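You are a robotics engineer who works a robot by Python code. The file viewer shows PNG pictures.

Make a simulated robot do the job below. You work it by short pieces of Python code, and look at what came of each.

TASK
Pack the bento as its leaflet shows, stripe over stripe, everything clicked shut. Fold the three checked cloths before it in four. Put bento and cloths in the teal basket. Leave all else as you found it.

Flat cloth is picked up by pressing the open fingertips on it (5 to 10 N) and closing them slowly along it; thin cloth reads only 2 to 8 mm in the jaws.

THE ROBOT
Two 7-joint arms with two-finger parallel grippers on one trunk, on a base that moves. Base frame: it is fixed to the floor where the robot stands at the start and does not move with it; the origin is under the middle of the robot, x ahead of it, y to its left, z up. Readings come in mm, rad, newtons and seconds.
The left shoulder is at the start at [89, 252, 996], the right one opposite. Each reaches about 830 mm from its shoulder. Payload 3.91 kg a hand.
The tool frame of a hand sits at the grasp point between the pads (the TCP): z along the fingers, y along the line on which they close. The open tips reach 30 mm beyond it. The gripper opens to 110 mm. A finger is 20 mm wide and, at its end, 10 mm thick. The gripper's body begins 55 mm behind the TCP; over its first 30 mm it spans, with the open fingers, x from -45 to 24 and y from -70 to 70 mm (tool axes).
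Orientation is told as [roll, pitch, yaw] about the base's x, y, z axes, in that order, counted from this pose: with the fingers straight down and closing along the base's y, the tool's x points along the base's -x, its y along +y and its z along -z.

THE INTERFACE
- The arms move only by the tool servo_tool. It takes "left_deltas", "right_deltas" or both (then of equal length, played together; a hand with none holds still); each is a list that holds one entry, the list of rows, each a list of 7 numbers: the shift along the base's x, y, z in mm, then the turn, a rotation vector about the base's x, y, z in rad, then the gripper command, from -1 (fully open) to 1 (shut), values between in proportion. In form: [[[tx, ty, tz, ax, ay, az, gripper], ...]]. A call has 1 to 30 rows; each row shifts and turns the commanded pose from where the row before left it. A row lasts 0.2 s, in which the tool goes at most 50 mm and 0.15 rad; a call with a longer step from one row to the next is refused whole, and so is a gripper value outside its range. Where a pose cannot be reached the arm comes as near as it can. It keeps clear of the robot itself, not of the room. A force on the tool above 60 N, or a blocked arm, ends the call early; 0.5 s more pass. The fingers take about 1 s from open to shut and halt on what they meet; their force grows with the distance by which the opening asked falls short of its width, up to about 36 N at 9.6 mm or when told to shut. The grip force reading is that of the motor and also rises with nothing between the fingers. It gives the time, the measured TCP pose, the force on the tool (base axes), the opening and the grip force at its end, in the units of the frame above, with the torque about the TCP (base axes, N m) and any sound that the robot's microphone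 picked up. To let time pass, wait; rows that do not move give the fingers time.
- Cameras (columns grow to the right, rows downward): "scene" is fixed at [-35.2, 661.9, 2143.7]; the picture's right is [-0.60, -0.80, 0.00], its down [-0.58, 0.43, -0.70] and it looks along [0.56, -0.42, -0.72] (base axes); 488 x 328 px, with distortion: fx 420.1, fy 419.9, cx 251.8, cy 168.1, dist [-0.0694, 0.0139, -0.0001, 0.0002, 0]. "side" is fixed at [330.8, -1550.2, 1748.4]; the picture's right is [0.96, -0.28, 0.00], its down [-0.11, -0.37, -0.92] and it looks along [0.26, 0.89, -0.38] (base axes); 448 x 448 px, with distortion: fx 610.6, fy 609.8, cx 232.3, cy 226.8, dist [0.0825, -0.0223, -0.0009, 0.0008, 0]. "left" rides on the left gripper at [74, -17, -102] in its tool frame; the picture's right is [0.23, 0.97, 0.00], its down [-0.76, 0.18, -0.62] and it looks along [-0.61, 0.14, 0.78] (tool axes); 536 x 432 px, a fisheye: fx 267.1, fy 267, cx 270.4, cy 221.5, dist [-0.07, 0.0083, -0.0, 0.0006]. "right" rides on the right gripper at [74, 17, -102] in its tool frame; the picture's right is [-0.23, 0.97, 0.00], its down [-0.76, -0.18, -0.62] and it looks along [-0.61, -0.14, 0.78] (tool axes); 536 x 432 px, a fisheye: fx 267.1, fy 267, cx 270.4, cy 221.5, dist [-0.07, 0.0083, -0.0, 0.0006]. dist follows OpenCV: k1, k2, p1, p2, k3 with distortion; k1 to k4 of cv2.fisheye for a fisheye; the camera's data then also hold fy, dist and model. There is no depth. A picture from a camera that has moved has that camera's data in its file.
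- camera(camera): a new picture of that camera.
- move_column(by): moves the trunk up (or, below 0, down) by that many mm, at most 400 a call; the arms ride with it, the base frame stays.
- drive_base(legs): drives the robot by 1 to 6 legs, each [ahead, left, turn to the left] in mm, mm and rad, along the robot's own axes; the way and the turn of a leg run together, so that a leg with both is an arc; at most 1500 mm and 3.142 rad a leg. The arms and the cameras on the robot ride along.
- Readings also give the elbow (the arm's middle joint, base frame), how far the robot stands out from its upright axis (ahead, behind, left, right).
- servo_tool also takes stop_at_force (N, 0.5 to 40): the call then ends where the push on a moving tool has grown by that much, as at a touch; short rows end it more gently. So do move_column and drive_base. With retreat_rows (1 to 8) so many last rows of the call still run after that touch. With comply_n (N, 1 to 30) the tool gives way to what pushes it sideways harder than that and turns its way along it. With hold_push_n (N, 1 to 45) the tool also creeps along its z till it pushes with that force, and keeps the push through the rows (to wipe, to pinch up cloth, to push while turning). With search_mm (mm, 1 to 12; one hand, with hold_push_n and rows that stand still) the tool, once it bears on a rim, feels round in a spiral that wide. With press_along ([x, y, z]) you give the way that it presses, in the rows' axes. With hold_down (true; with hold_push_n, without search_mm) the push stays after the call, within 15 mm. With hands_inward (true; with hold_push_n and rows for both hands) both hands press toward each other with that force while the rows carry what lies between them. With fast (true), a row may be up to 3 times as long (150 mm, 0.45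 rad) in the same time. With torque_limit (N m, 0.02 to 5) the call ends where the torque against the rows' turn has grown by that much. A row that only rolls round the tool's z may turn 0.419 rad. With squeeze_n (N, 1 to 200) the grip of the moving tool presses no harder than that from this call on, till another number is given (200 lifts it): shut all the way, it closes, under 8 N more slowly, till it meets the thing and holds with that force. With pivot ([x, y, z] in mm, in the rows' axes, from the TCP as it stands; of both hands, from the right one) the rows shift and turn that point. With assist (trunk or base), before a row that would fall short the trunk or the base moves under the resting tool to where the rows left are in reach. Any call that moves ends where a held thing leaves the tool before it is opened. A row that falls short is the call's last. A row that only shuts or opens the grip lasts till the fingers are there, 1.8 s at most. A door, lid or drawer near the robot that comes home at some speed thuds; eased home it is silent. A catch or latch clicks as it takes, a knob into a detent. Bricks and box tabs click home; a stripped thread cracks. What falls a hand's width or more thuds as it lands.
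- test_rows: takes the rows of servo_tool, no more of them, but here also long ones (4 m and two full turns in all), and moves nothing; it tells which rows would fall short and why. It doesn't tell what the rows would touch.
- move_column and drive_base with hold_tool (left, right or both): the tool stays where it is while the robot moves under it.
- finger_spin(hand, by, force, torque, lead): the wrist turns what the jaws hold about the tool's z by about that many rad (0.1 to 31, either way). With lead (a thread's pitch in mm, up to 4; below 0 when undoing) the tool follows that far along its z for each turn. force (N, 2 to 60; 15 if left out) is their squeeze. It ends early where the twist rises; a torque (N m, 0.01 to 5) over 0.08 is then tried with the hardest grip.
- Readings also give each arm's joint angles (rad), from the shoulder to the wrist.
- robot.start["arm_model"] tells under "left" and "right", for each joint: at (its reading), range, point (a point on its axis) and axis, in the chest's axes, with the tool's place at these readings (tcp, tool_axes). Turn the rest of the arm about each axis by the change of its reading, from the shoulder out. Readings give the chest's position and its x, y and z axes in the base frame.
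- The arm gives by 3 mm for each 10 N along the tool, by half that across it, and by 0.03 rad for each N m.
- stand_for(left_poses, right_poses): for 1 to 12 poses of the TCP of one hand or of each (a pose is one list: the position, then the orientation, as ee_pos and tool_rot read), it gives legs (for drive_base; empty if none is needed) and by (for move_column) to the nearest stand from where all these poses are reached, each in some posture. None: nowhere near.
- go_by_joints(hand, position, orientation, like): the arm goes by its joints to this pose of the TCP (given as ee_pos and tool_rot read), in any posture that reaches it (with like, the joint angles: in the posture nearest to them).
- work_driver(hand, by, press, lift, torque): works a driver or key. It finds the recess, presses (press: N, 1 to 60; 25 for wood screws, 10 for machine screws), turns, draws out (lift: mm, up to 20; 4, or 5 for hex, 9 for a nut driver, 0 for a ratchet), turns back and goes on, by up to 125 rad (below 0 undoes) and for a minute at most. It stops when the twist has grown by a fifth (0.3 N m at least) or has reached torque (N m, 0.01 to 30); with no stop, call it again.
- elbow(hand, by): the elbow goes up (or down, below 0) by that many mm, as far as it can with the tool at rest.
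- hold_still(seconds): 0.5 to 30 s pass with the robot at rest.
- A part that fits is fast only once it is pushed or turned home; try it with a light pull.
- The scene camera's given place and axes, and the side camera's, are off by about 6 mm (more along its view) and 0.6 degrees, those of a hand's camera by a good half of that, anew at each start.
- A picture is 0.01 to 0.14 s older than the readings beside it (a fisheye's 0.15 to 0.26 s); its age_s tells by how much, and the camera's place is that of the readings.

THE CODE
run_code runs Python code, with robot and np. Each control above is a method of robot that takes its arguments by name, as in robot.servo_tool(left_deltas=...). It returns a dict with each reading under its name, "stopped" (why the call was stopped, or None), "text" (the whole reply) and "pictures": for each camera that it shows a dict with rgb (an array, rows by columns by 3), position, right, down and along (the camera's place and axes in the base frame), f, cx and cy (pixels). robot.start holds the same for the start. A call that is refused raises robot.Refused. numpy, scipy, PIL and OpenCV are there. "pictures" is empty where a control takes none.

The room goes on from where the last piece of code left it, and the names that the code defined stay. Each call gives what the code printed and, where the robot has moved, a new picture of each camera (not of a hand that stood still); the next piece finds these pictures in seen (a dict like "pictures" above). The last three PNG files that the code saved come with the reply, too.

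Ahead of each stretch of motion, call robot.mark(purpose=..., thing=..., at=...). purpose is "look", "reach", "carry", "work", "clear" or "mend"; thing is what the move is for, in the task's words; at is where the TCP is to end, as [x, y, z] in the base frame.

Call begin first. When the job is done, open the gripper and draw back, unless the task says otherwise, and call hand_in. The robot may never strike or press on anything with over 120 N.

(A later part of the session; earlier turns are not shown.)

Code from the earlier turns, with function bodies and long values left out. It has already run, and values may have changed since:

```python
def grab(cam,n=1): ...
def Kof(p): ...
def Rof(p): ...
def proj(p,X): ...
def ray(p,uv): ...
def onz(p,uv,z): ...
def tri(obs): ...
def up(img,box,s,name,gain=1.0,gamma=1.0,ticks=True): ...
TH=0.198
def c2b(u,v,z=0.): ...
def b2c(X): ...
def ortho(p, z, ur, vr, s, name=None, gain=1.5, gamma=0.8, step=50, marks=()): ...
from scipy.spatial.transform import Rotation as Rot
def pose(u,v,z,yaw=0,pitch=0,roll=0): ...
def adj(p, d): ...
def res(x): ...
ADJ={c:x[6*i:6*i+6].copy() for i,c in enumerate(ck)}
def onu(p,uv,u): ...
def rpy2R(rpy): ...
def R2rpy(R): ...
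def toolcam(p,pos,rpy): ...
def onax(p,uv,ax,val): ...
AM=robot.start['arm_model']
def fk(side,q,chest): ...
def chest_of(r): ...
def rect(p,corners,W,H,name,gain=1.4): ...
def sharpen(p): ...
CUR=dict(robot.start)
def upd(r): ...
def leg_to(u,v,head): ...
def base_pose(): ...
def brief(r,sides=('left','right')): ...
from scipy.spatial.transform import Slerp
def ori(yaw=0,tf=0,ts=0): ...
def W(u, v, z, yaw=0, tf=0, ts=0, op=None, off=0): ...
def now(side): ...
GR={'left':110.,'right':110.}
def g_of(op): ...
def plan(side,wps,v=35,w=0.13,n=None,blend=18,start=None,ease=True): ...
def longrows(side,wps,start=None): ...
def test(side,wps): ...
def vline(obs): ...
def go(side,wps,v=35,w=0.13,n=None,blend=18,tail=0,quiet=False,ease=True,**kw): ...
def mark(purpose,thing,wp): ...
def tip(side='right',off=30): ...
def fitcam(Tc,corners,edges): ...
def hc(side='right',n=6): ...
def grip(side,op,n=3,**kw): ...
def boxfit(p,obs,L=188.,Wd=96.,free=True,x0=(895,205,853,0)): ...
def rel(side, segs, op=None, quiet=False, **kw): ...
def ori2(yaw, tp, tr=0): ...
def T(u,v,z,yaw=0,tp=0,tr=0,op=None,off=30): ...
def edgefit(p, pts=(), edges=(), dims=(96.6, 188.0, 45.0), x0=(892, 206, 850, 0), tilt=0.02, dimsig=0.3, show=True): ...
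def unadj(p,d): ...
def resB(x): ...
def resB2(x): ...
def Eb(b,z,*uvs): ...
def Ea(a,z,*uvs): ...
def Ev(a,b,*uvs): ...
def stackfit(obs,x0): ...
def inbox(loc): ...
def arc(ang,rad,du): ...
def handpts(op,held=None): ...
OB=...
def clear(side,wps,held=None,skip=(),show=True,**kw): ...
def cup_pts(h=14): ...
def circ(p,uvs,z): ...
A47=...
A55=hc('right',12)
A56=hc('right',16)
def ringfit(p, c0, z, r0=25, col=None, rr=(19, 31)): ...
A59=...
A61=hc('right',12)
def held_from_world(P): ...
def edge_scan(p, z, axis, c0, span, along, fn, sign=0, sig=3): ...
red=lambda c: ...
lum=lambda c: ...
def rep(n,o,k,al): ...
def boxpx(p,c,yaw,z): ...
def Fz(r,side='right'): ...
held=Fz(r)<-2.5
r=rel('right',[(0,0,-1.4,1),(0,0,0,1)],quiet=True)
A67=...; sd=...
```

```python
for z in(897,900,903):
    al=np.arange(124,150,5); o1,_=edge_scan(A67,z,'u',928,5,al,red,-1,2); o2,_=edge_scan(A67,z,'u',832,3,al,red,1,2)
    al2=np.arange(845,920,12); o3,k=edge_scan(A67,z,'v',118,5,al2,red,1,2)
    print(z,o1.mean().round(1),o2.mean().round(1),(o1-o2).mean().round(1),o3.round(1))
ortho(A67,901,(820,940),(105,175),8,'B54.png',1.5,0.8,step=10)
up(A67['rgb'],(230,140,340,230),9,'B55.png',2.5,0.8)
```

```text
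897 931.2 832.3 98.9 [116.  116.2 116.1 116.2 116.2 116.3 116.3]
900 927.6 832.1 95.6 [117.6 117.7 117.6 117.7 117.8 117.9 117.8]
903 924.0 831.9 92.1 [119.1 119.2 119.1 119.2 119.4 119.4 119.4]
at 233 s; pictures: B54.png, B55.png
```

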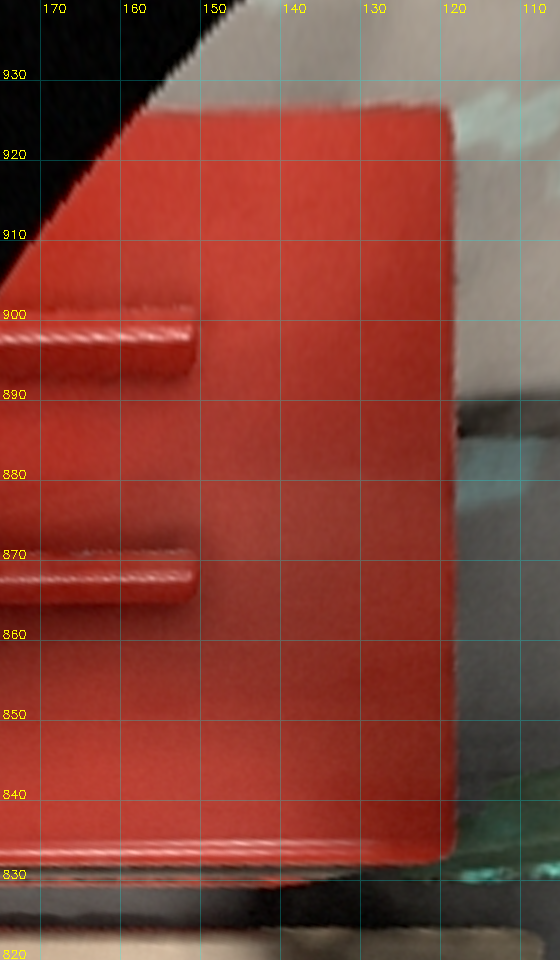

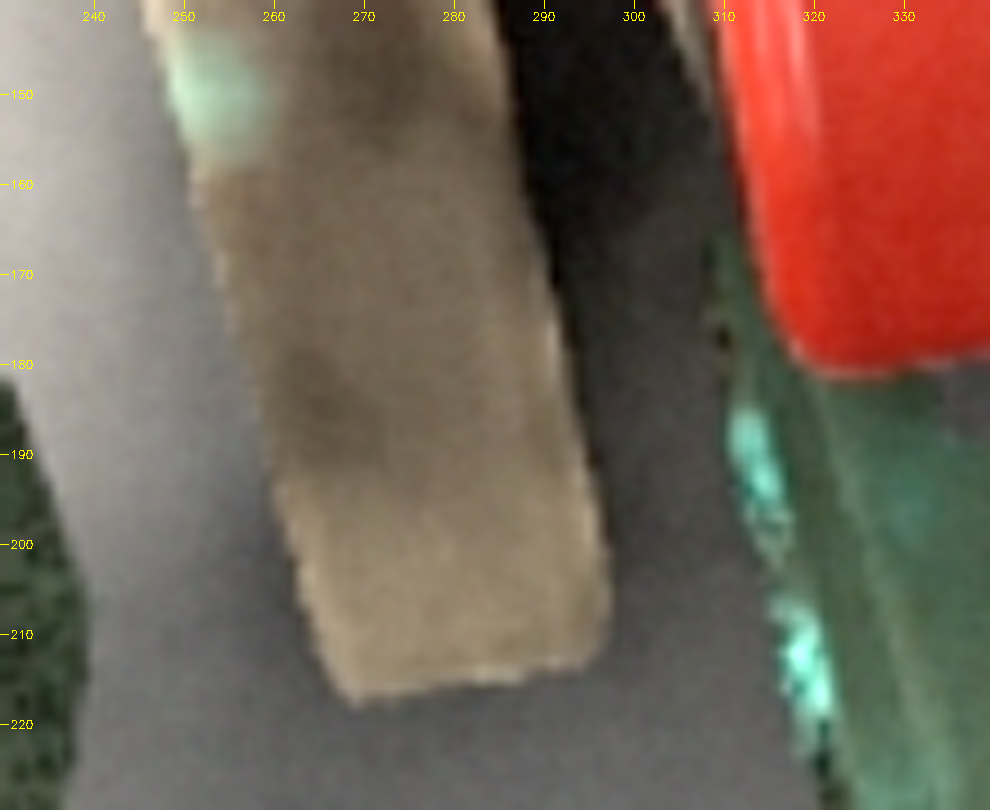

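```python
go('right',[T(809.6,97,830,-90,-5,op=40),T(809.6,99,816,-90,-5,op=37)],v=14,blend=5)
print(tip())
r=grip('right',0,n=1,squeeze_n=200)
if 20<r['right_opening']<28:
    mark('carry','chopstick case',T(880,170,909,-90,-5))
    r=rel('right',[(0,0,3,1),(-1,0,10,1),(-2,0,14,1),(0,0,0,1)])
    A68=hc('right',6)
    up(A68['rgb'],(160,0,400,280),3.5,'B56.png',1.6,0.8)
    sd=adj(grab('side',8),ADJ['D']); up(sd['rgb'],(170,230,250,290),12,'B57.png',1.5,0.7)
```

```text
t 233.7 stopped: None
  right uvz [810.3  96.2 845.5] rpy_c [  0.1   5.3 -90.1] F_uvz [0.5 0.2 0.1] T [-0.02, 0.07, 0.01] open 37.7 gf 0.0 q [2.25, 0.83, -1.52, 1.61, 1.66, -1.59, 2.49] elb [ 599.4 -144.6 1006. ]
  | right joints allow a turn about the tool's z of: [0.524, -5.411] | stops so far: 1
[810.3  99.  815.6]
t 234.5 stopped: None
  right uvz [810.3  96.2 845.6] rpy_c [  0.1   5.3 -90.1] F_uvz [ 0.5 -0.   0.4] T [0.01, 0.04, 0.0] open 22.9 gf 36.3 q [2.25, 0.83, -1.52, 1.61, 1.66, -1.59, 2.49] elb [ 599.4 -144.6 1006. ]
  | right joints allow a turn about the tool's z of: [0.524, -5.411] | stops so far: 1
t 235.5 stopped: None
  right uvz [806.6  96.1 873.2] rpy_c [  0.2   5.2 -90.1] F_uvz [ 0.4 -0.1 -0.2] T [-0.01, 0.07, 0.0] open 22.9 gf 36.0 q [2.29, 0.83, -1.49, 1.61, 1.69, -1.64, 2.5] elb [ 598.4 -144.4 1016.1]
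  | right joints allow a turn about the tool's z of: [0.524, -5.411] | stops so far: 1
  tip [806.7  98.8 843.3]
at 235 s; pictures: scene, right, side, B56.png, B57.png
```

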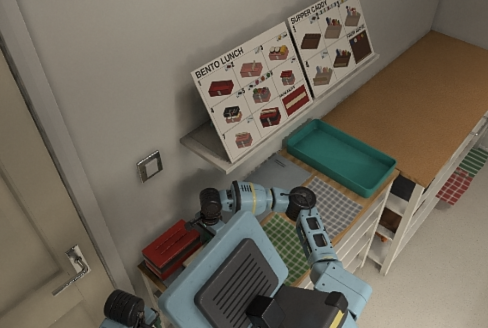

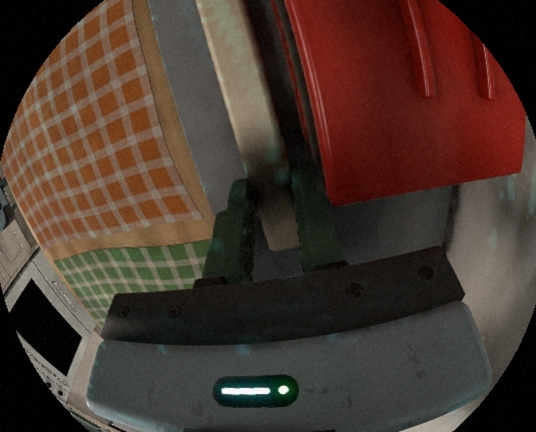

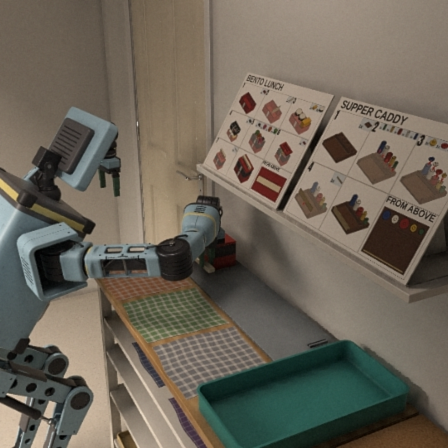

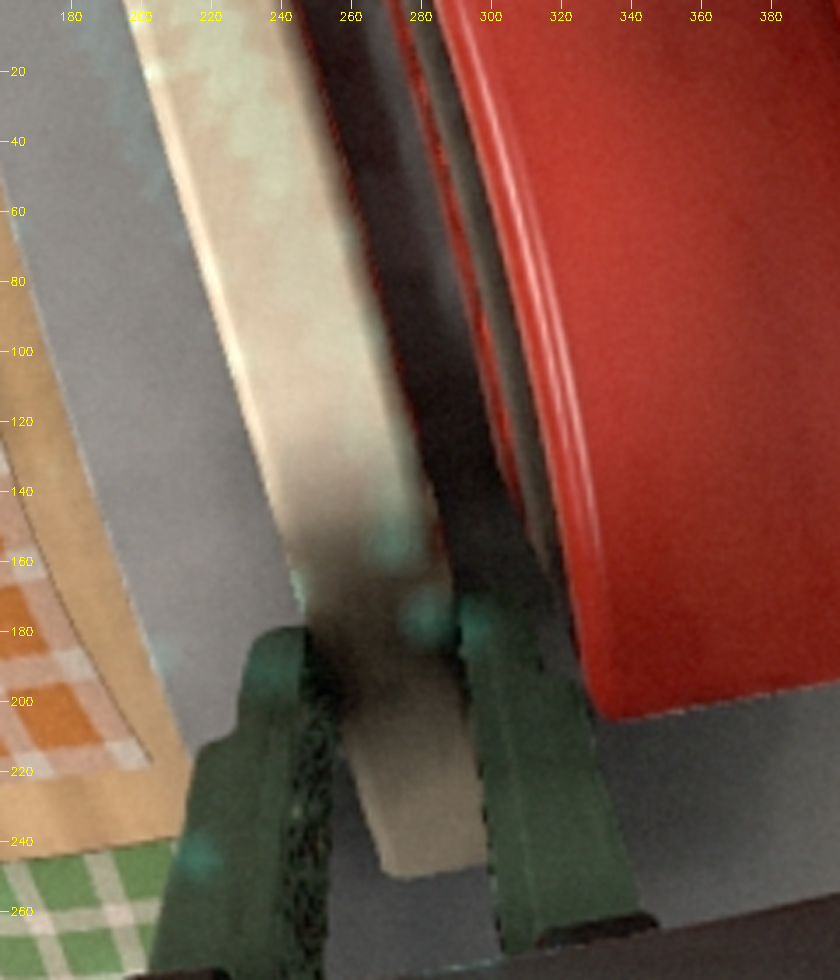

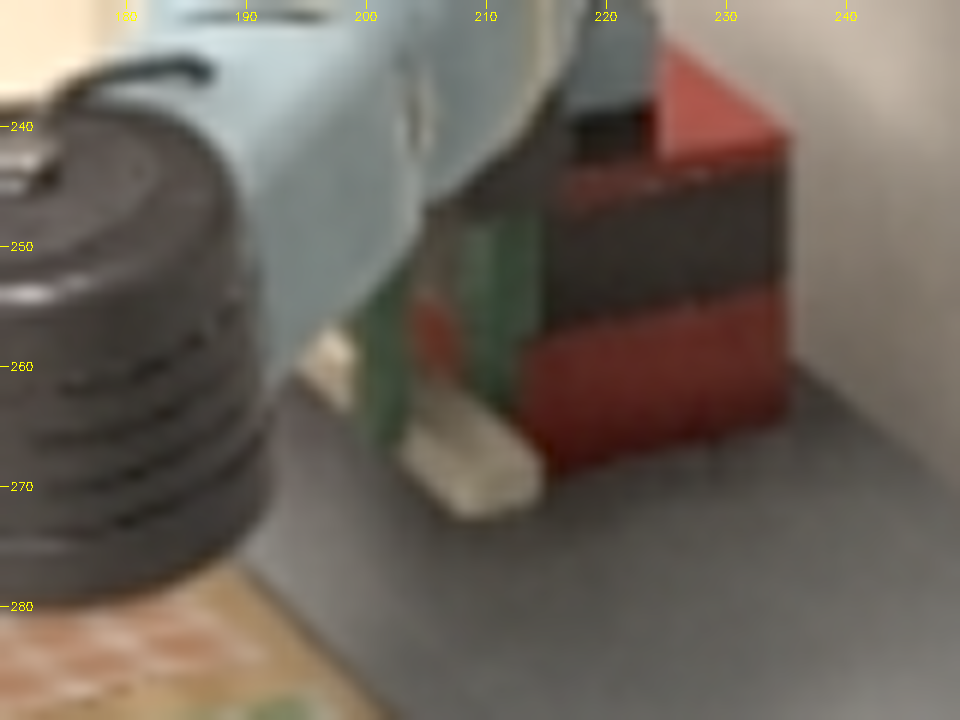

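```python
OB.pop('case',None); t=tip()
CASEP=held_from_world([(t[0]+a,t[1]+b,t[2]+c) for a in(-12,12) for b in np.linspace(-44,128,9) for c in(-9,6)])
wps=[T(800,102,885,-90,-5.2),T(806,115,924,-90,-5.2),T(850,150,924,-89.7,-5.2),T(880.3,170,919,-89.6,-5.2)]
if clear('right',wps,held=(23,CASEP),v=28,blend=10)>1:
    go('right',wps,v=28,blend=10,tail=2)
    A69=hc('right',10); print(tip(),b2c(A69['position']))
    ortho(A69,907,(845,915),(95,290),5.5,'B58.png',1.5,0.8,step=10)
    sd=adj(grab('side',20),ADJ['D']); up(sd['rgb'],(182,215,242,275),17,'B59.png',1.5,0.7)
    up(A69['rgb'],(160,0,400,280),3.5,'B60.png',1.6,0.8)
```

```text
clearance {'shelf': 19.7, 'bento': 7.0, 'ribs': 1.9}
t 237.5 stopped: None
  right uvz [880.  167.2 948. ] rpy_c [  0.    5.2 -89.8] F_uvz [ 0.4 -0.1 -0.2] T [-0.01, 0.06, 0.0] open 22.9 gf 35.8 q [2.42, 0.45, -1.49, 1.06, 1.72, -1.75, 2.34] elb [ 643.1  -32.  1061.1]
  | right joints allow a turn about the tool's z of: [0.698, -5.236] | stops so far: 1
[880.  169.9 918.1] [ 896.6  235.3 1054.7]
at 238 s; pictures: scene, right, side, B58.png, B59.png, B60.png
```

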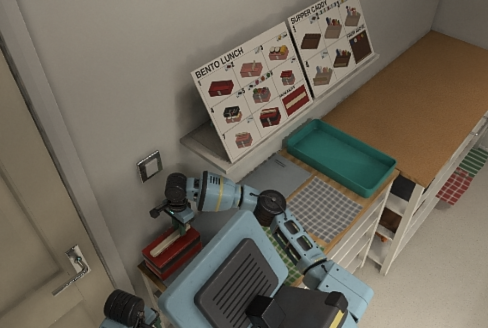

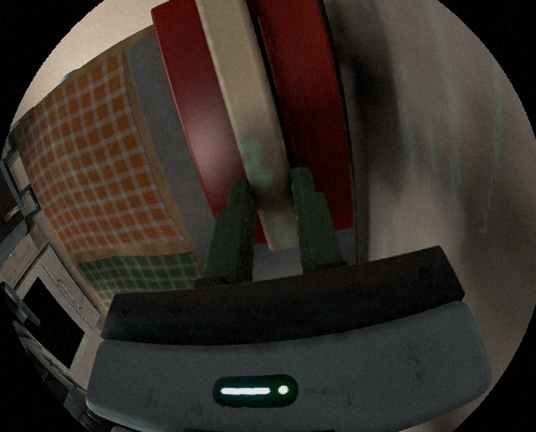

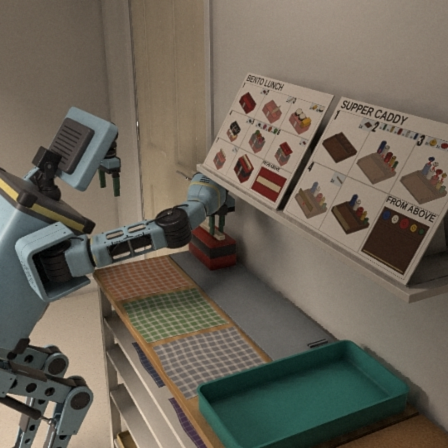

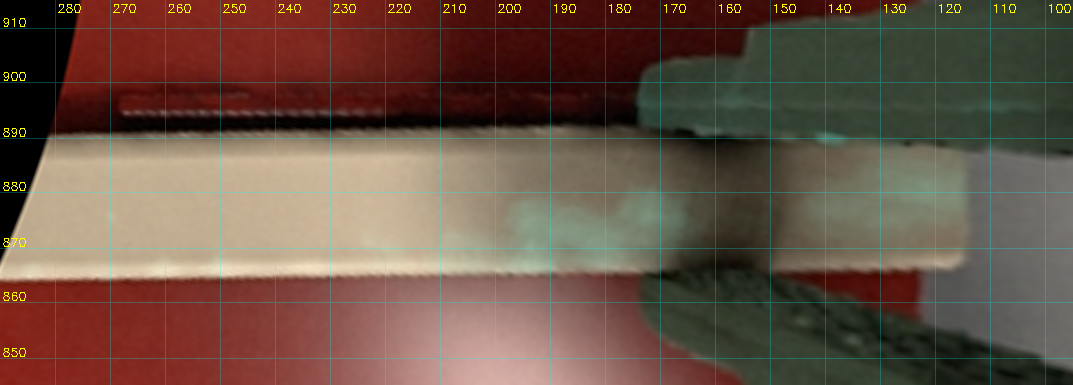

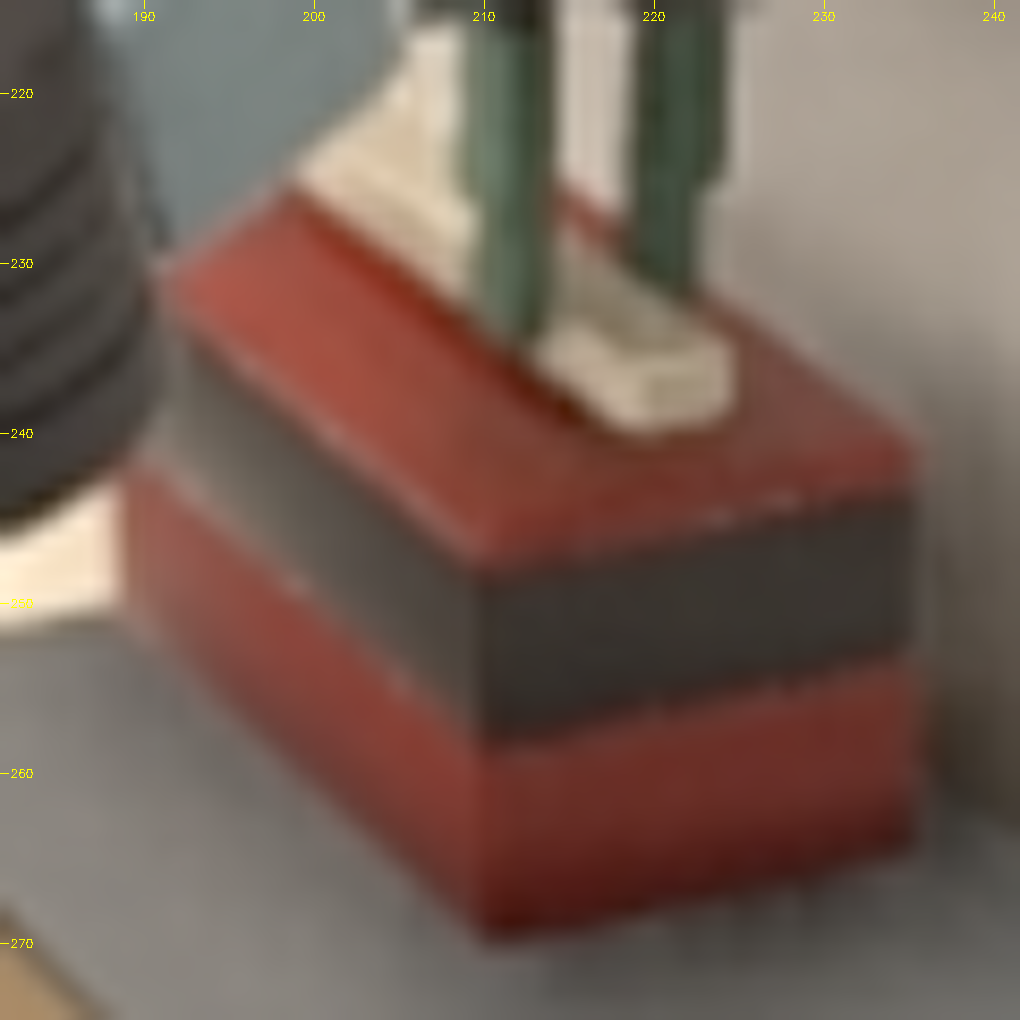

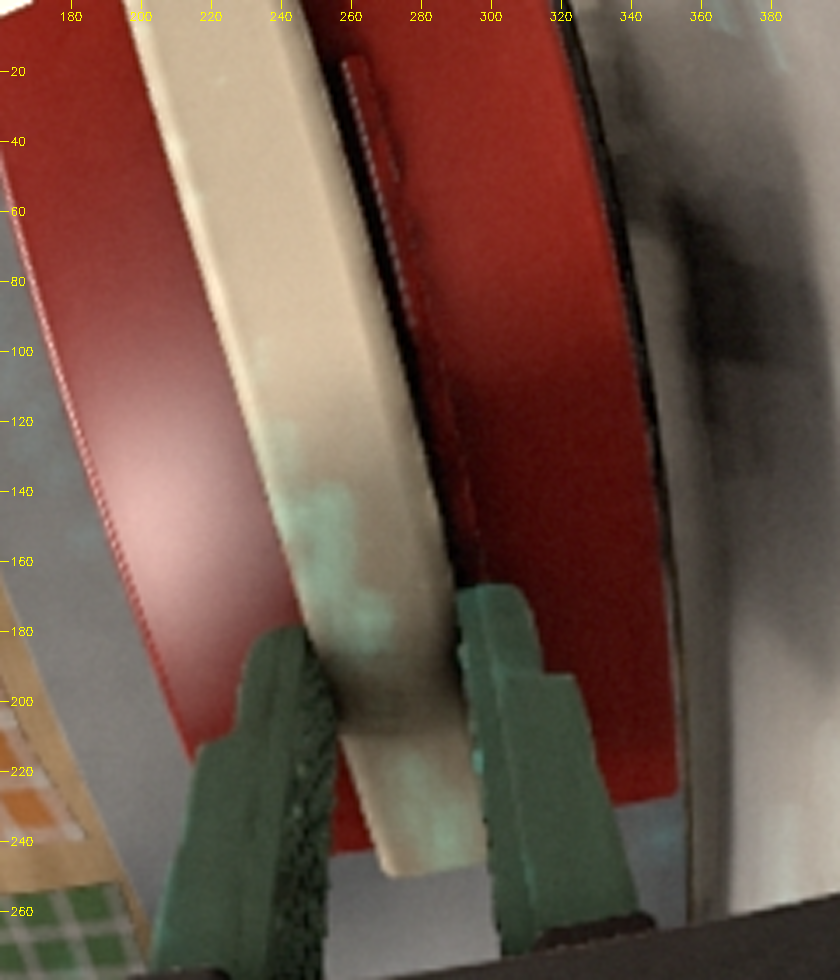

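```python
grn=lambda c:c[:,1]
al=np.arange(185,280,10); o,k=edge_scan(A69,922.5,'u',868.5,4,al,grn,1,2); rep('case front',o,k,al)
al=np.arange(185,280,10); o,k=edge_scan(A69,912,'u',891.5,4,al,grn,-1,2); rep('case back',o,k,al)
al=np.arange(160,290,12); o,k=edge_scan(A69,900,'u',832,4,al,red,1,2); rep('lid front',o,k,al)
al=np.arange(130,262,12); o,k=edge_scan(A69,900,'u',929,4,al,red,-1,2); rep('lid back',o,k,al)
print('lid right end',b2c(onz(A69,[(258,244),(345,227.5)],900)),'lid left',b2c(onz(A69,[(160,6),(168,2)],900)))
print('case right end',b2c(onz(A69,[(275,250),(290,247.5)],922.5)))
print('rib',b2c(onz(A69,[(258,18),(264,16),(278,92)],906.5)))
# case length from earlier pictures
for q,nm in((A55,'A55'),(A56,'A56')):
    al=np.arange(802,816,3); o,k=edge_scan(q,810,'v',226,8,al,red,-1,2); o2,k2=edge_scan(q,809,'v',305,6,np.arange(845,915,10),red,-1,2); print(nm,o.mean(),o2.mean())
al=np.arange(802,818,3); o,k=edge_scan(A67,821,'v',56,6,al,red,1,2); print('A67 right end',o.mean())
up(A59['rgb'],(60,0,290,70),4.5,'B61.png',1.5,0.8)
ortho(A61,821,(780,850),(40,250),5,'B62.png',1.5,0.8,step=10)
```

```text
case front [868.8 868.7 868.8 868.5 868.4 868.2 868.1 867.9 867.8 867.7] slope deg -0.77 mid 868.29
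case back [892.1 892.1 891.9 891.7 891.5 891.5 891.3 891.2 891.  890.9] slope deg -0.81 mid 891.52
lid front [832.8 832.9 832.9 833.1 833.  833.2 833.2 833.4 833.3 833.5 833.6] slope deg 0.36 mid 833.17
lid back [930.  930.  930.  929.9 930.3 930.2 930.  929.8 929.9 929.5 929.6] slope deg -0.21 mid 929.93
lid right end [[857.9 116.9 900. ]
 [923.3 118.1 900. ]] lid left [[840.9 299.9 900. ]
 [846.4 300.3 900. ]]
case right end [[873.1 127.  922.5]
 [882.9 127.1 922.5]]
rib [[894.6 267.3 906.5]
 [898.  267.8 906.5]
 [895.1 220.8 906.5]]
A55 223.89999999999964 306.028571428573
A56 224.65999999999963 306.1571428571445
A67 right end 55.56666666666674
at 238 s; pictures: B61.png, B62.png
```

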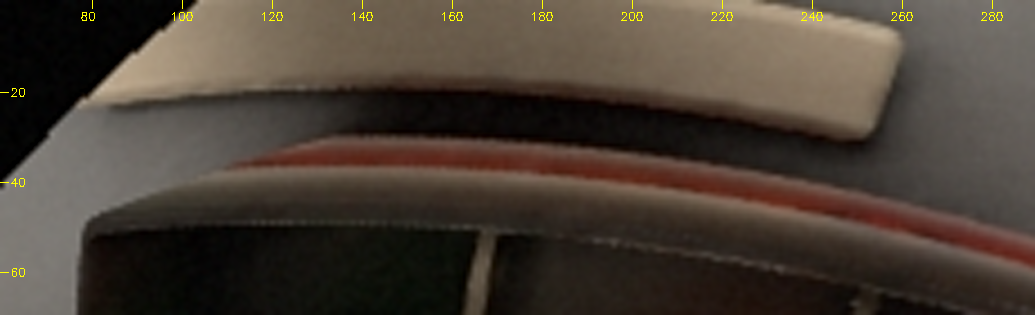

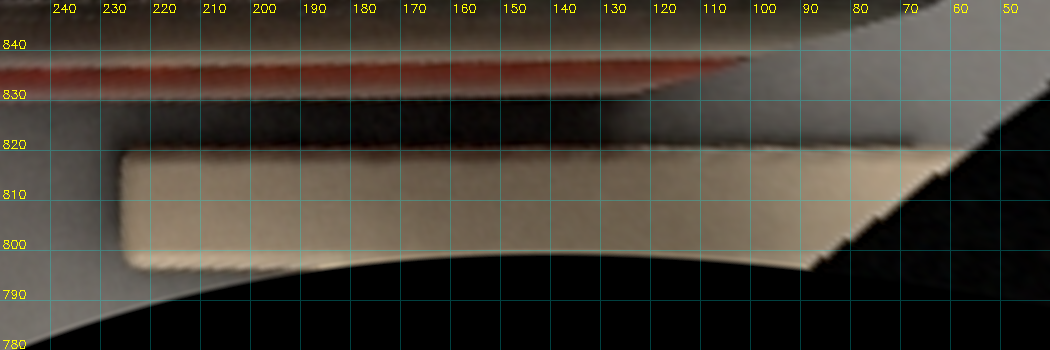

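```python
rel('right',[(0.7,-0.5,-1,1,(0,0,-0.7))],quiet=True)
r=rel('right',[(0,0,-11,7),(0,0,0,1)],stop_at_force=3)
A70=hc('right',10)
ortho(A70,907,(845,915),(95,290),5.5,'B63.png',1.5,0.8,step=10)
sd=adj(grab('side',20),ADJ['D']); up(sd['rgb'],(182,215,242,275),17,'B64.png',1.5,0.7)
```

```text
t 239.9 stopped: stopped in row 7 (right hand): the force on the tool changed by as much as was asked; the commanded pose now lies on the row's line, as far along as the tool got
  right uvz [881.2 167.2 939.8] rpy_c [  0.    5.2 -90.2] F_uvz [-0.2  1.  -1. ] T [0.02, 0.02, 0.01] open 22.9 gf 36.0 q [2.4, 0.46, -1.49, 1.07, 1.72, -1.74, 2.35] elb [ 644.2  -33.4 1056.1]
  | right joints allow a turn about the tool's z of: [0.698, -5.236] | heard: snap | stops so far: 1 | stopped in row 7 (right hand): the force on the tool changed by as much as was asked; the commanded pose now lies on the row's line, as far along as the tool got
  tip [881.2 170.  909.9]
at 240 s; pictures: scene, right, side, B63.png, B64.png
```

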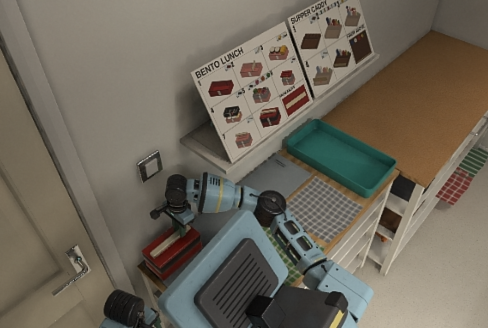

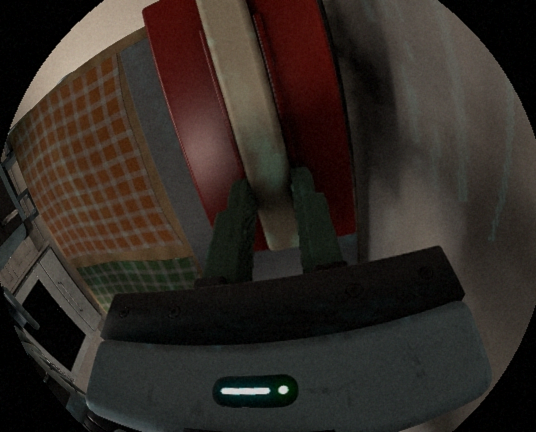

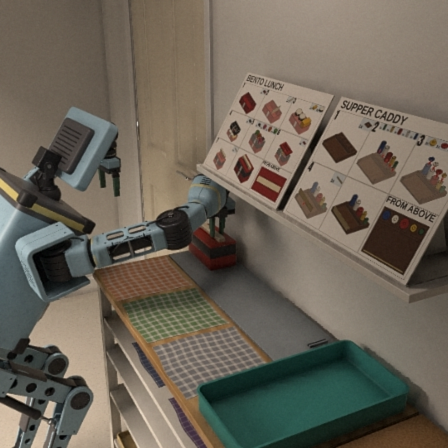

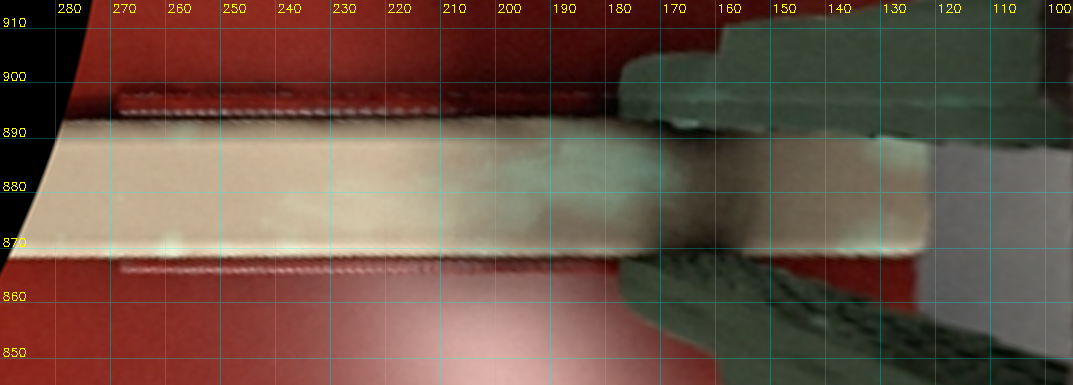

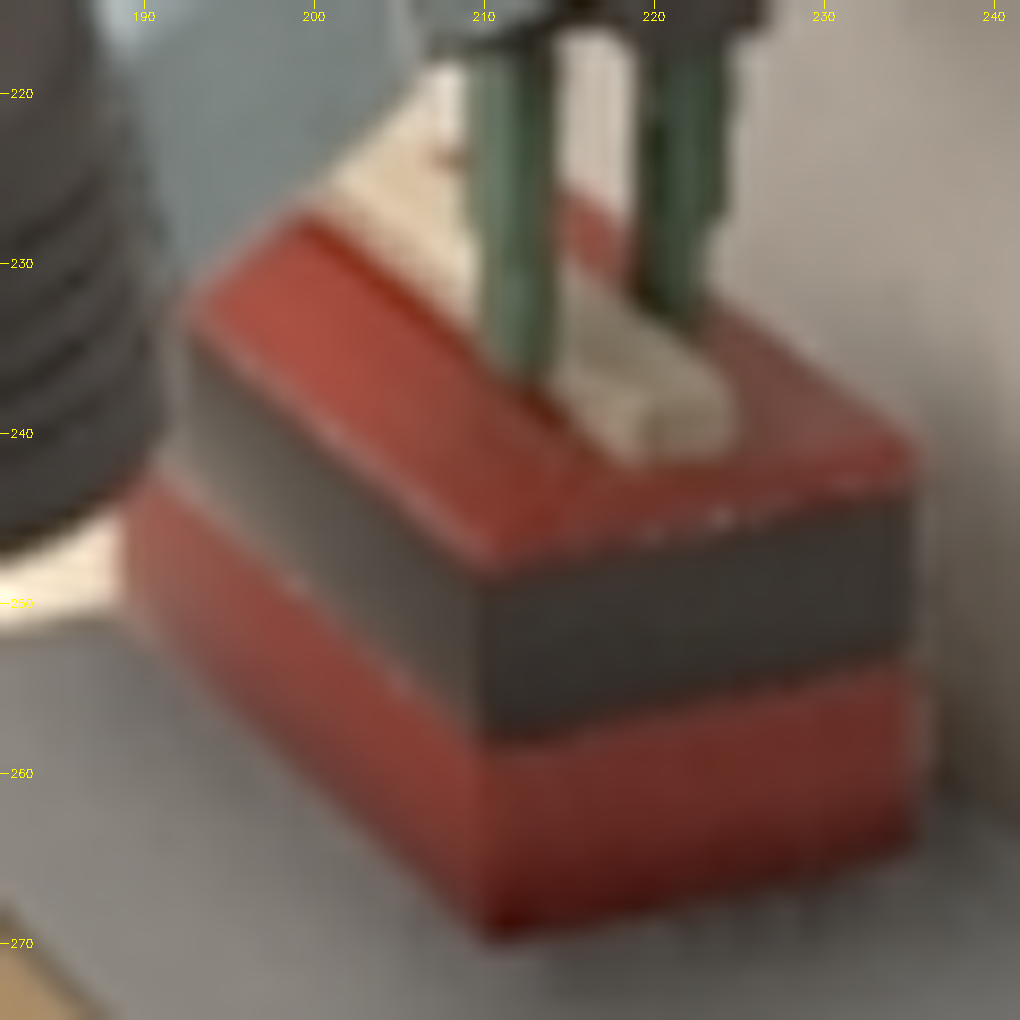

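```python
mark('work','chopstick case',T(881,170,909.5,-90.2,-5.2))
def hrd(r): return [l for l in r['text'].split('\n') if 'heard' in l]
r=rel('right',[(0,0,-4.5,3),(0,0,0,2)],quiet=True); print(tip(),b2c(r['right_force']),hrd(r))
r=rel('right',[(0,0,4.9,3),(0,0,0,2)],quiet=True); print(tip(),b2c(r['right_force']),hrd(r))
```

```text
[881.2 169.9 909.7] [ 0.8 -0.3  7.3] []
[881.2 169.9 909.9] [-0.3  0.4 -2. ] []
at 242 s; pictures: scene, side
```

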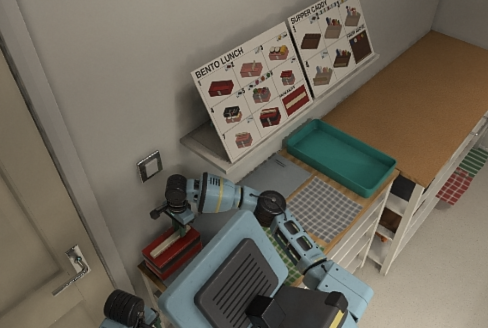

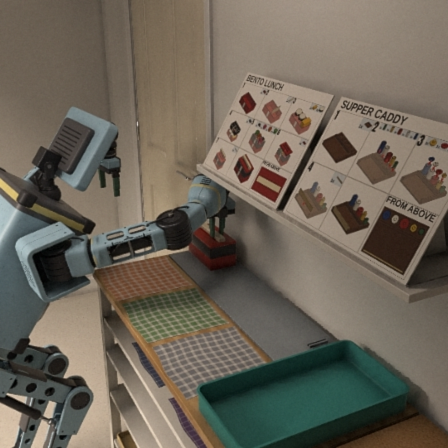

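```python
am=robot.start['arm_model']
for s in('left','right'):
    print(s,am[s].keys() if isinstance(am[s],dict) else type(am[s]))
import pprint; pprint.pprint(am['left'],width=200)
print(r['text'])
```

```text
left dict_keys(['at', 'range', 'point', 'axis', 'slides', 'tcp', 'tool_axes'])
right dict_keys(['at', 'range', 'point', 'axis', 'slides', 'tcp', 'tool_axes'])
{'at': [2.49547, 0.68155, -1.18944, 1.886, -1.14197, 2.00852, -1.7942],
 'axis': [[0.0, -1.0, 0.0], [-0.7984, 0.0, 0.6021], [-0.4676, -0.6301, -0.62], [0.8823, -0.2891, -0.3716], [0.0928, 0.8806, -0.4648], [0.7866, 0.2214, 0.5765], [-0.5923, 0.0062, 0.8057]],
 'point': [[20.0, 182.0, 0.0], [20.0, 252.0, 0.0], [66.7, 314.9, 61.9], [177.3, 440.1, 227.1], [182.0, 364.8, 296.9], [162.6, 180.8, 394.0], [195.2, 180.5, 349.6]],
 'range': [[-1.15192, 2.96706], [-0.40143, 2.56563], [-2.56563, 2.56563], [0.03491, 2.51327], [-2.86234, 2.86234], [-2.00713, 2.00713], [-3.00197, 3.00197]],
 'slides': [False, False, False, False, False, False, False],
 'tcp': [275.1, 179.6, 240.9],
 'tool_axes': [[-0.8057, 0.0001, -0.5923], [0.0037, 1.0, -0.0049], [0.5923, -0.0062, -0.8057]]}
time_s: 242.1
left_ee_pos: [501.4, 629.9, 1040.9]
left_tool_rot: [-0.007, -0.007, 0.325]
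left_force: [-0.6, 0.3, 0.1]
left_mean force: [-0.43, 0.26, 0.06]
left_ft_torque: [-0.08, -0.1, 0.0]
left_opening: 110.0
left_grip_force: 0.1
left_joint angles: [2.512, 0.681, -1.192, 1.88, -1.133, 2.011, -1.794]
left_elbow: [335.9, 848.2, 1087.0]
right_ee_pos: [831.1, 337.3, 939.8]
right_tool_rot: [0.0, 0.089, -1.377]
right_force: [-0.4, 0.3, -2.0]
right_mean force: [-0.39, 0.26, -1.92]
right_ft_torque: [-0.02, -0.03, 0.03]
right_opening: 22.9
right_grip_force: 36.1
right_joint angles: [2.4, 0.456, -1.487, 1.07, 1.712, -1.742, 2.346]
right_elbow: [638.0, 94.0, 1056.0]
right joints allow a turn about the tool's z of: [0.698, -5.236]
trunk travel left (down, up): [-251.0, 264.0]
robot x, y, heading: [144.2, 317.8, 0.331]
stands out: [710.0, 320.0, 510.0, 440.0]
chest position: [214.4, 343.7, 1003.7]
chest axes: [[0.765, 0.2574, -0.5903], [-0.3189, 0.9478, 0.0], [0.5595, 0.1882, 0.8072]]
stops so far: 1
at 242 s; pictures: none, as the robot has not moved
```

```python
ortho(A68,806,(460,790),(20,350),3,'B65.png',1.6,0.8,step=20)
sd=adj(grab('side',20),ADJ['D']); ortho(sd,806,(440,800),(-520,360),1.3,'B66.png',1.3,0.8,step=50)
ortho(A47,806,(460,790),(-500,60),2,'B67.png',1.6,0.8,step=20)
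```

```text
at 242 s; pictures: B65.png, B66.png, B67.png
```

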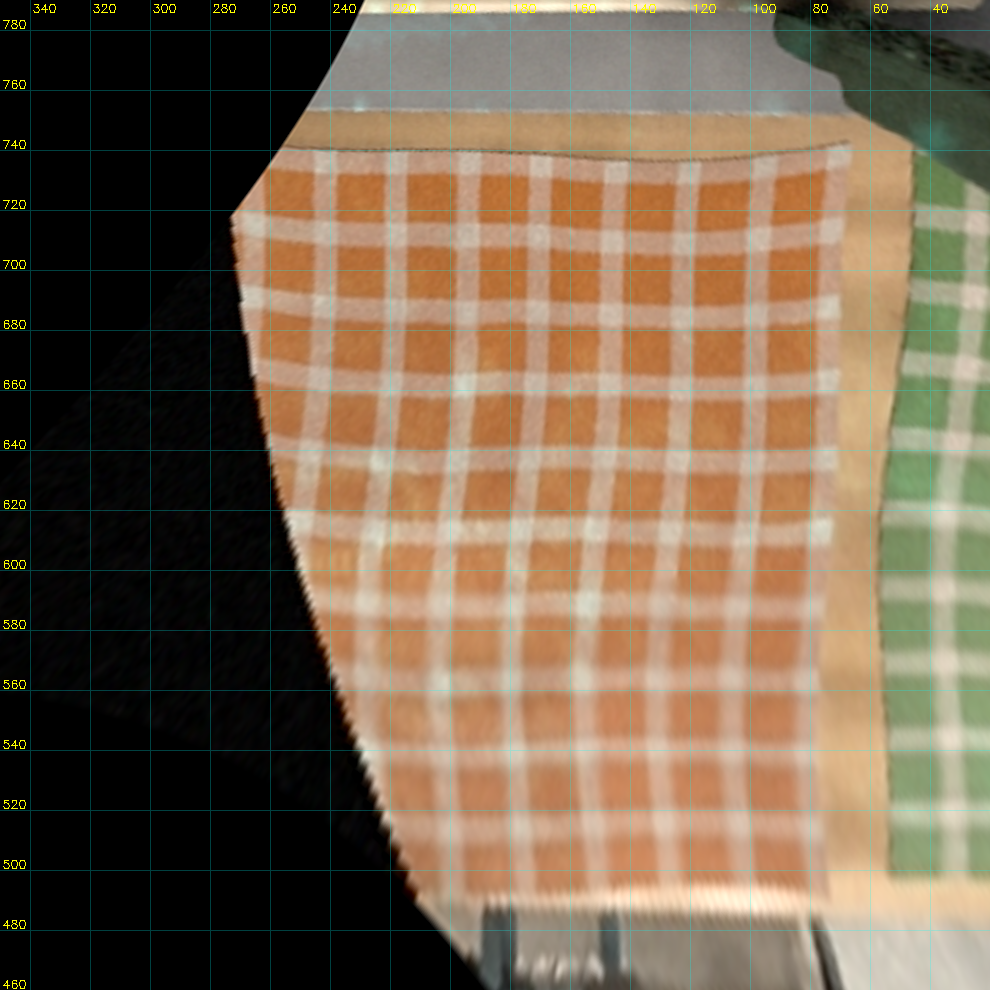

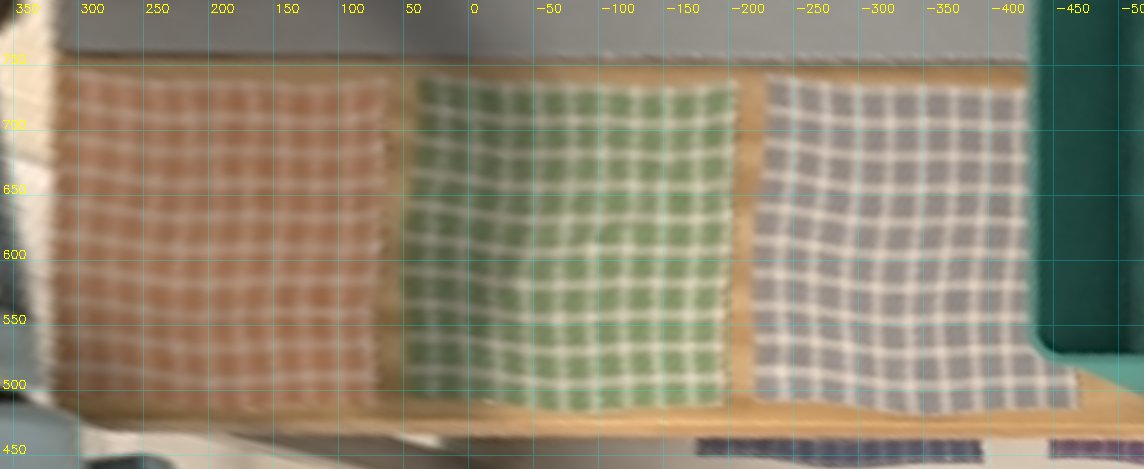

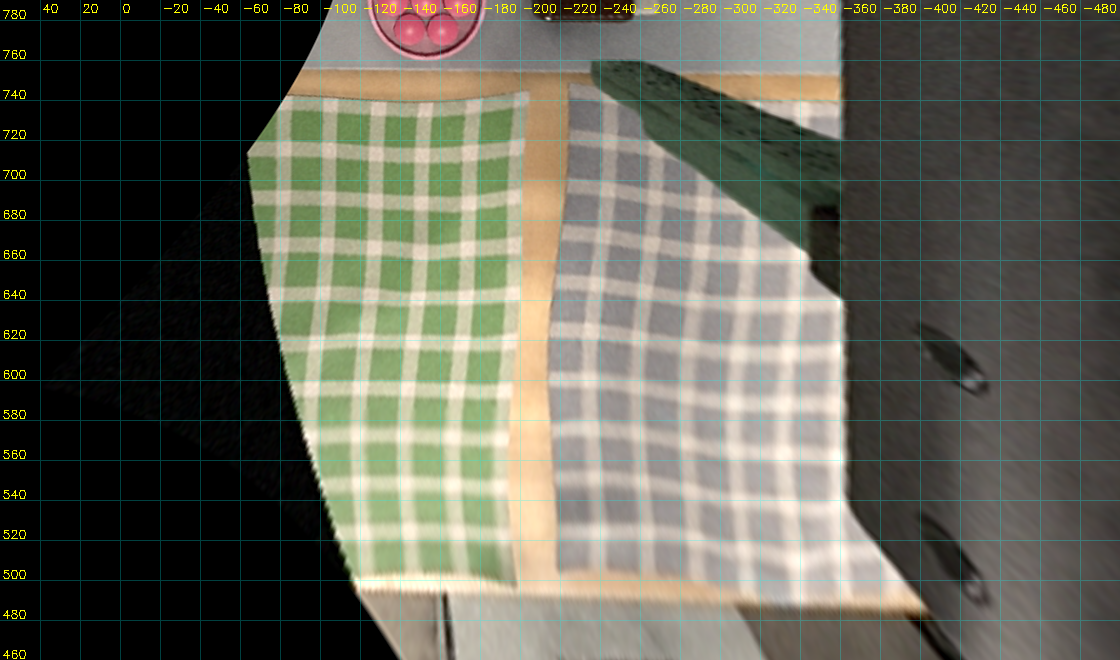

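```python
def chest_now():
    return np.array(CUR['chest position'],float),np.array(CUR['chest axes'],float).T
def chest_at(u,v,head=0):
    cp,cR=chest_now(); x0,y0,h0=base_pose(); Rr=Rot.from_euler('z',TH+head-h0).as_matrix()
    return Rr@(cp-np.array([x0,y0,0]))+c2b(u,v,0),Rr@cR
def ikstep(side,q,p,R,chest,it=30):
    q=np.array(q,float); rg=np.array(AM[side]['range'])
    for _ in range(it):
        P,Rc,pts,ax=fk(side,q,chest); e=np.r_[(p-P)/300,Rot.from_matrix(R@Rc.T).as_rotvec()]
        J=np.r_[np.cross(ax,P-pts).T/300,ax.T]
        if np.linalg.norm(e)<1e-4: break
        mid=rg.mean(1); hw=(rg[:,1]-rg[:,0])/2; x=(q-mid)/hw
        Jp=J.T@np.linalg.inv(J@J.T+1e-4*np.eye(6))
        q=q+Jp@e*min(1,0.3/np.linalg.norm(e))+(np.eye(7)-Jp@J)@(-0.03*x**7)
        q=np.clip(q,rg[:,0],rg[:,1])
    P,Rc,pts,ax=fk(side,q,chest)
    return q,np.linalg.norm(p-P),pts
def simpath(side,wps,chest,q0=None,show=True):
    q=np.array(CUR[side+'_joint angles'] if q0 is None else q0); P,R,_,_=fk(side,q,chest)
    for w in wps:
        S=Slerp([0,1],Rot.from_matrix([R,w[1]])); n=int(max(np.linalg.norm(w[0]-P)/25,Rot.from_matrix(w[1]@R.T).magnitude()/0.12))+1; mx=0
        for t in np.linspace(0,1,n+1)[1:]:
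            q,e,pts=ikstep(side,q,P+(w[0]-P)*t,S(t).as_matrix(),chest,8); mx=max(mx,e)
        P,R=w[0],w[1]
        if show: print(side[0],b2c(P+R[:,2]*30).round(),np.round(q,2),'err %.1f'%mx,'elb',b2c(pts[3]).round())
    return q
for bu in(90,140):
    ch=chest_at(bu,197); print('base',bu)
    simpath('left',[T(520,305,850,90,0),T(520,305,805,90,0),T(620,300,880,90,0),T(720,300,810,90,0)],ch)
    simpath('right',[T(600,95,880,0,0),T(520,92,850,90,0),T(520,92,805,90,0),T(620,90,880,90,0),T(720,88,810,90,0),T(680,90,850,0,0),T(680,280,810,0,0)],ch)
```

```text
base 90
l [520. 305. 850.] [ 2.5  0.6 -1.6  2.1 -1.3  1.6 -0.1] err 0.0 elb [ 468.  609. 1064.]
l [520. 305. 805.] [ 2.4  0.6 -1.7  2.1 -1.4  1.5 -0.1] err 0.0 elb [ 472.  610. 1041.]
l [620. 300. 880.] [ 2.5  0.5 -1.6  1.7 -1.3  1.6 -0.4] err 0.0 elb [ 483.  575. 1071.]
l [720. 300. 810.] [ 2.3  0.3 -1.7  1.2 -1.4  1.6 -0.7] err 0.0 elb [ 507.  523. 1030.]
r [600.  95. 880.] [ 2.4  0.5 -1.5  1.7  1.8 -1.7  1.3] err 0.0 elb [ 482. -185. 1047.]
r [520.  92. 850.] [ 2.3  0.6 -1.4  2.1  1.7 -1.7 -0.1] err 0.0 elb [ 473. -210. 1027.]
r [520.  92. 805.] [ 2.2  0.6 -1.5  2.1  1.6 -1.6 -0.1] err 0.0 elb [ 473. -212. 1005.]
r [620.  90. 880.] [ 2.4  0.5 -1.5  1.7  1.7 -1.7 -0.4] err 0.0 elb [ 484. -181. 1045.]
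r [720.  88. 810.] [ 2.3  0.3 -1.6  1.2  1.6 -1.6 -0.7] err 0.0 elb [ 504. -131. 1012.]
r [680.  90. 850.] [ 2.4  0.4 -1.6  1.4  1.7 -1.6  1. ] err 0.0 elb [ 494. -154. 1042.]
r [680. 280. 810.] [ 2.3 -0.2 -1.6  0.9  1.7 -1.6  1.1] err 0.0 elb [ 502.   28. 1022.]
base 140
l [520. 305. 850.] [ 2.5  0.6 -1.6  2.2 -1.3  1.5  0.1] err 0.0 elb [ 513.  614. 1073.]
l [520. 305. 805.] [ 2.4  0.6 -1.7  2.3 -1.4  1.5  0.1] err 0.0 elb [ 519.  613. 1049.]
l [620. 300. 880.] [ 2.5  0.5 -1.6  1.9 -1.3  1.6 -0.2] err 0.0 elb [ 523.  592. 1076.]
l [720. 300. 810.] [ 2.4  0.4 -1.7  1.5 -1.4  1.5 -0.5] err 0.0 elb [ 547.  556. 1035.]
r [600.  95. 880.] [ 2.4  0.5 -1.4  1.9  1.8 -1.7  1.4] err 0.0 elb [ 525. -200. 1048.]
r [520.  92. 850.] [ 2.3  0.6 -1.4  2.2  1.8 -1.7  0.1] err 0.0 elb [ 521. -213. 1025.]
r [520.  92. 805.] [ 2.2  0.6 -1.5  2.3  1.6 -1.6  0.1] err 0.0 elb [ 521. -216. 1001.]
r [620.  90. 880.] [ 2.4  0.5 -1.4  1.9  1.8 -1.7 -0.2] err 0.0 elb [ 526. -198. 1042.]
r [720.  88. 810.] [ 2.2  0.4 -1.5  1.5  1.6 -1.6 -0.5] err 0.0 elb [ 544. -165. 1009.]
r [680.  90. 850.] [ 2.4  0.5 -1.6  1.6  1.7 -1.6  1.2] err 0.0 elb [ 534. -181. 1042.]
r [680. 280. 810.] [ 2.3 -0.1 -1.6  1.2  1.7 -1.6  1.3] err 0.0 elb [ 558.   -3. 1026.]
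at 242 s; pictures: none, as the robot has not moved
```

```python
mark('clear','chopstick case',T(712,252,905,20,0))
rel('right',[(0,0,-0.8,1)],quiet=True)
GR['right']=22; rel('right',[(0,0,0,2)],op=36,quiet=True)
rel('right',[(0,0,5,1),(0,1,13,1)],quiet=True); print(tip())
OB['bento']=(831,930,116,306,800,902); OB['ribs']=(863,898,125,298,900,917)
wps=[T(830,195,930,-62,-3,op=38),T(712,252,905,20,0,op=40)]
if tip()[2]>923 and clear('right',wps,v=35,w=0.145)>3:
    go('right',wps,v=35,w=0.145)
    leg=leg_to(110,197,0); print(leg)
    robot.mark(purpose='reach',thing='orange checked cloth',at=[float(a) for a in c2b(520,92,880)])
    r=upd(robot.drive_base(legs=[leg])); brief(r); print(base_pose(), b2c([base_pose()[0],base_pose()[1],0]), tip('left'),tip('right'))
```

```text
[880.7 171.  928.1]
clearance {'bento': 22.0, 'ribs': 10.4}
t 247.5 stopped: None
  right uvz [712.5 252.1 935.2] rpy_c [-0.1  0.3 20.1] F_uvz [ 1.9  1.2 -6. ] T [-0.16, 0.33, 0.02] open 38.7 gf 0.1 q [2.39, 0.47, -1.41, 1.74, 1.78, -1.78, 1.08] elb [ 641.9  -38.9 1056. ]
  | right joints allow a turn about the tool's z of: [1.92, -4.014] | stops so far: 1
[-99.49220801047157, -79.85413090855161, -0.133]
t 249.2 stopped: None
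  left uvz [ 549.1  377.9 1041.2] rpy_c [-0.4 -0.4 -0.6] F_uvz [-0.2  0.5  0.2] T [-0.1, -0.05, -0.01] open 110.0 gf 0.1 q [2.51, 0.68, -1.19, 1.88, -1.14, 2.01, -1.8] elb [ 463.7  639.4 1087.2]
  right uvz [609.5 100.4 934.9] rpy_c [-0.1  0.3 12.3] F_uvz [ 1.9  1.  -6.1] T [-0.12, 0.32, 0.0] open 38.7 gf 0.1 q [2.39, 0.48, -1.41, 1.74, 1.78, -1.78, 1.08] elb [ 500.8 -179.  1056.1]
  | stops so far: 1
[65.4, 223.0, 0.194] [108.  205.8   0. ] [ 549.3  377.7 1011.2] [609.3 100.3 904.9]
at 249 s; pictures: scene, right, left, side
```

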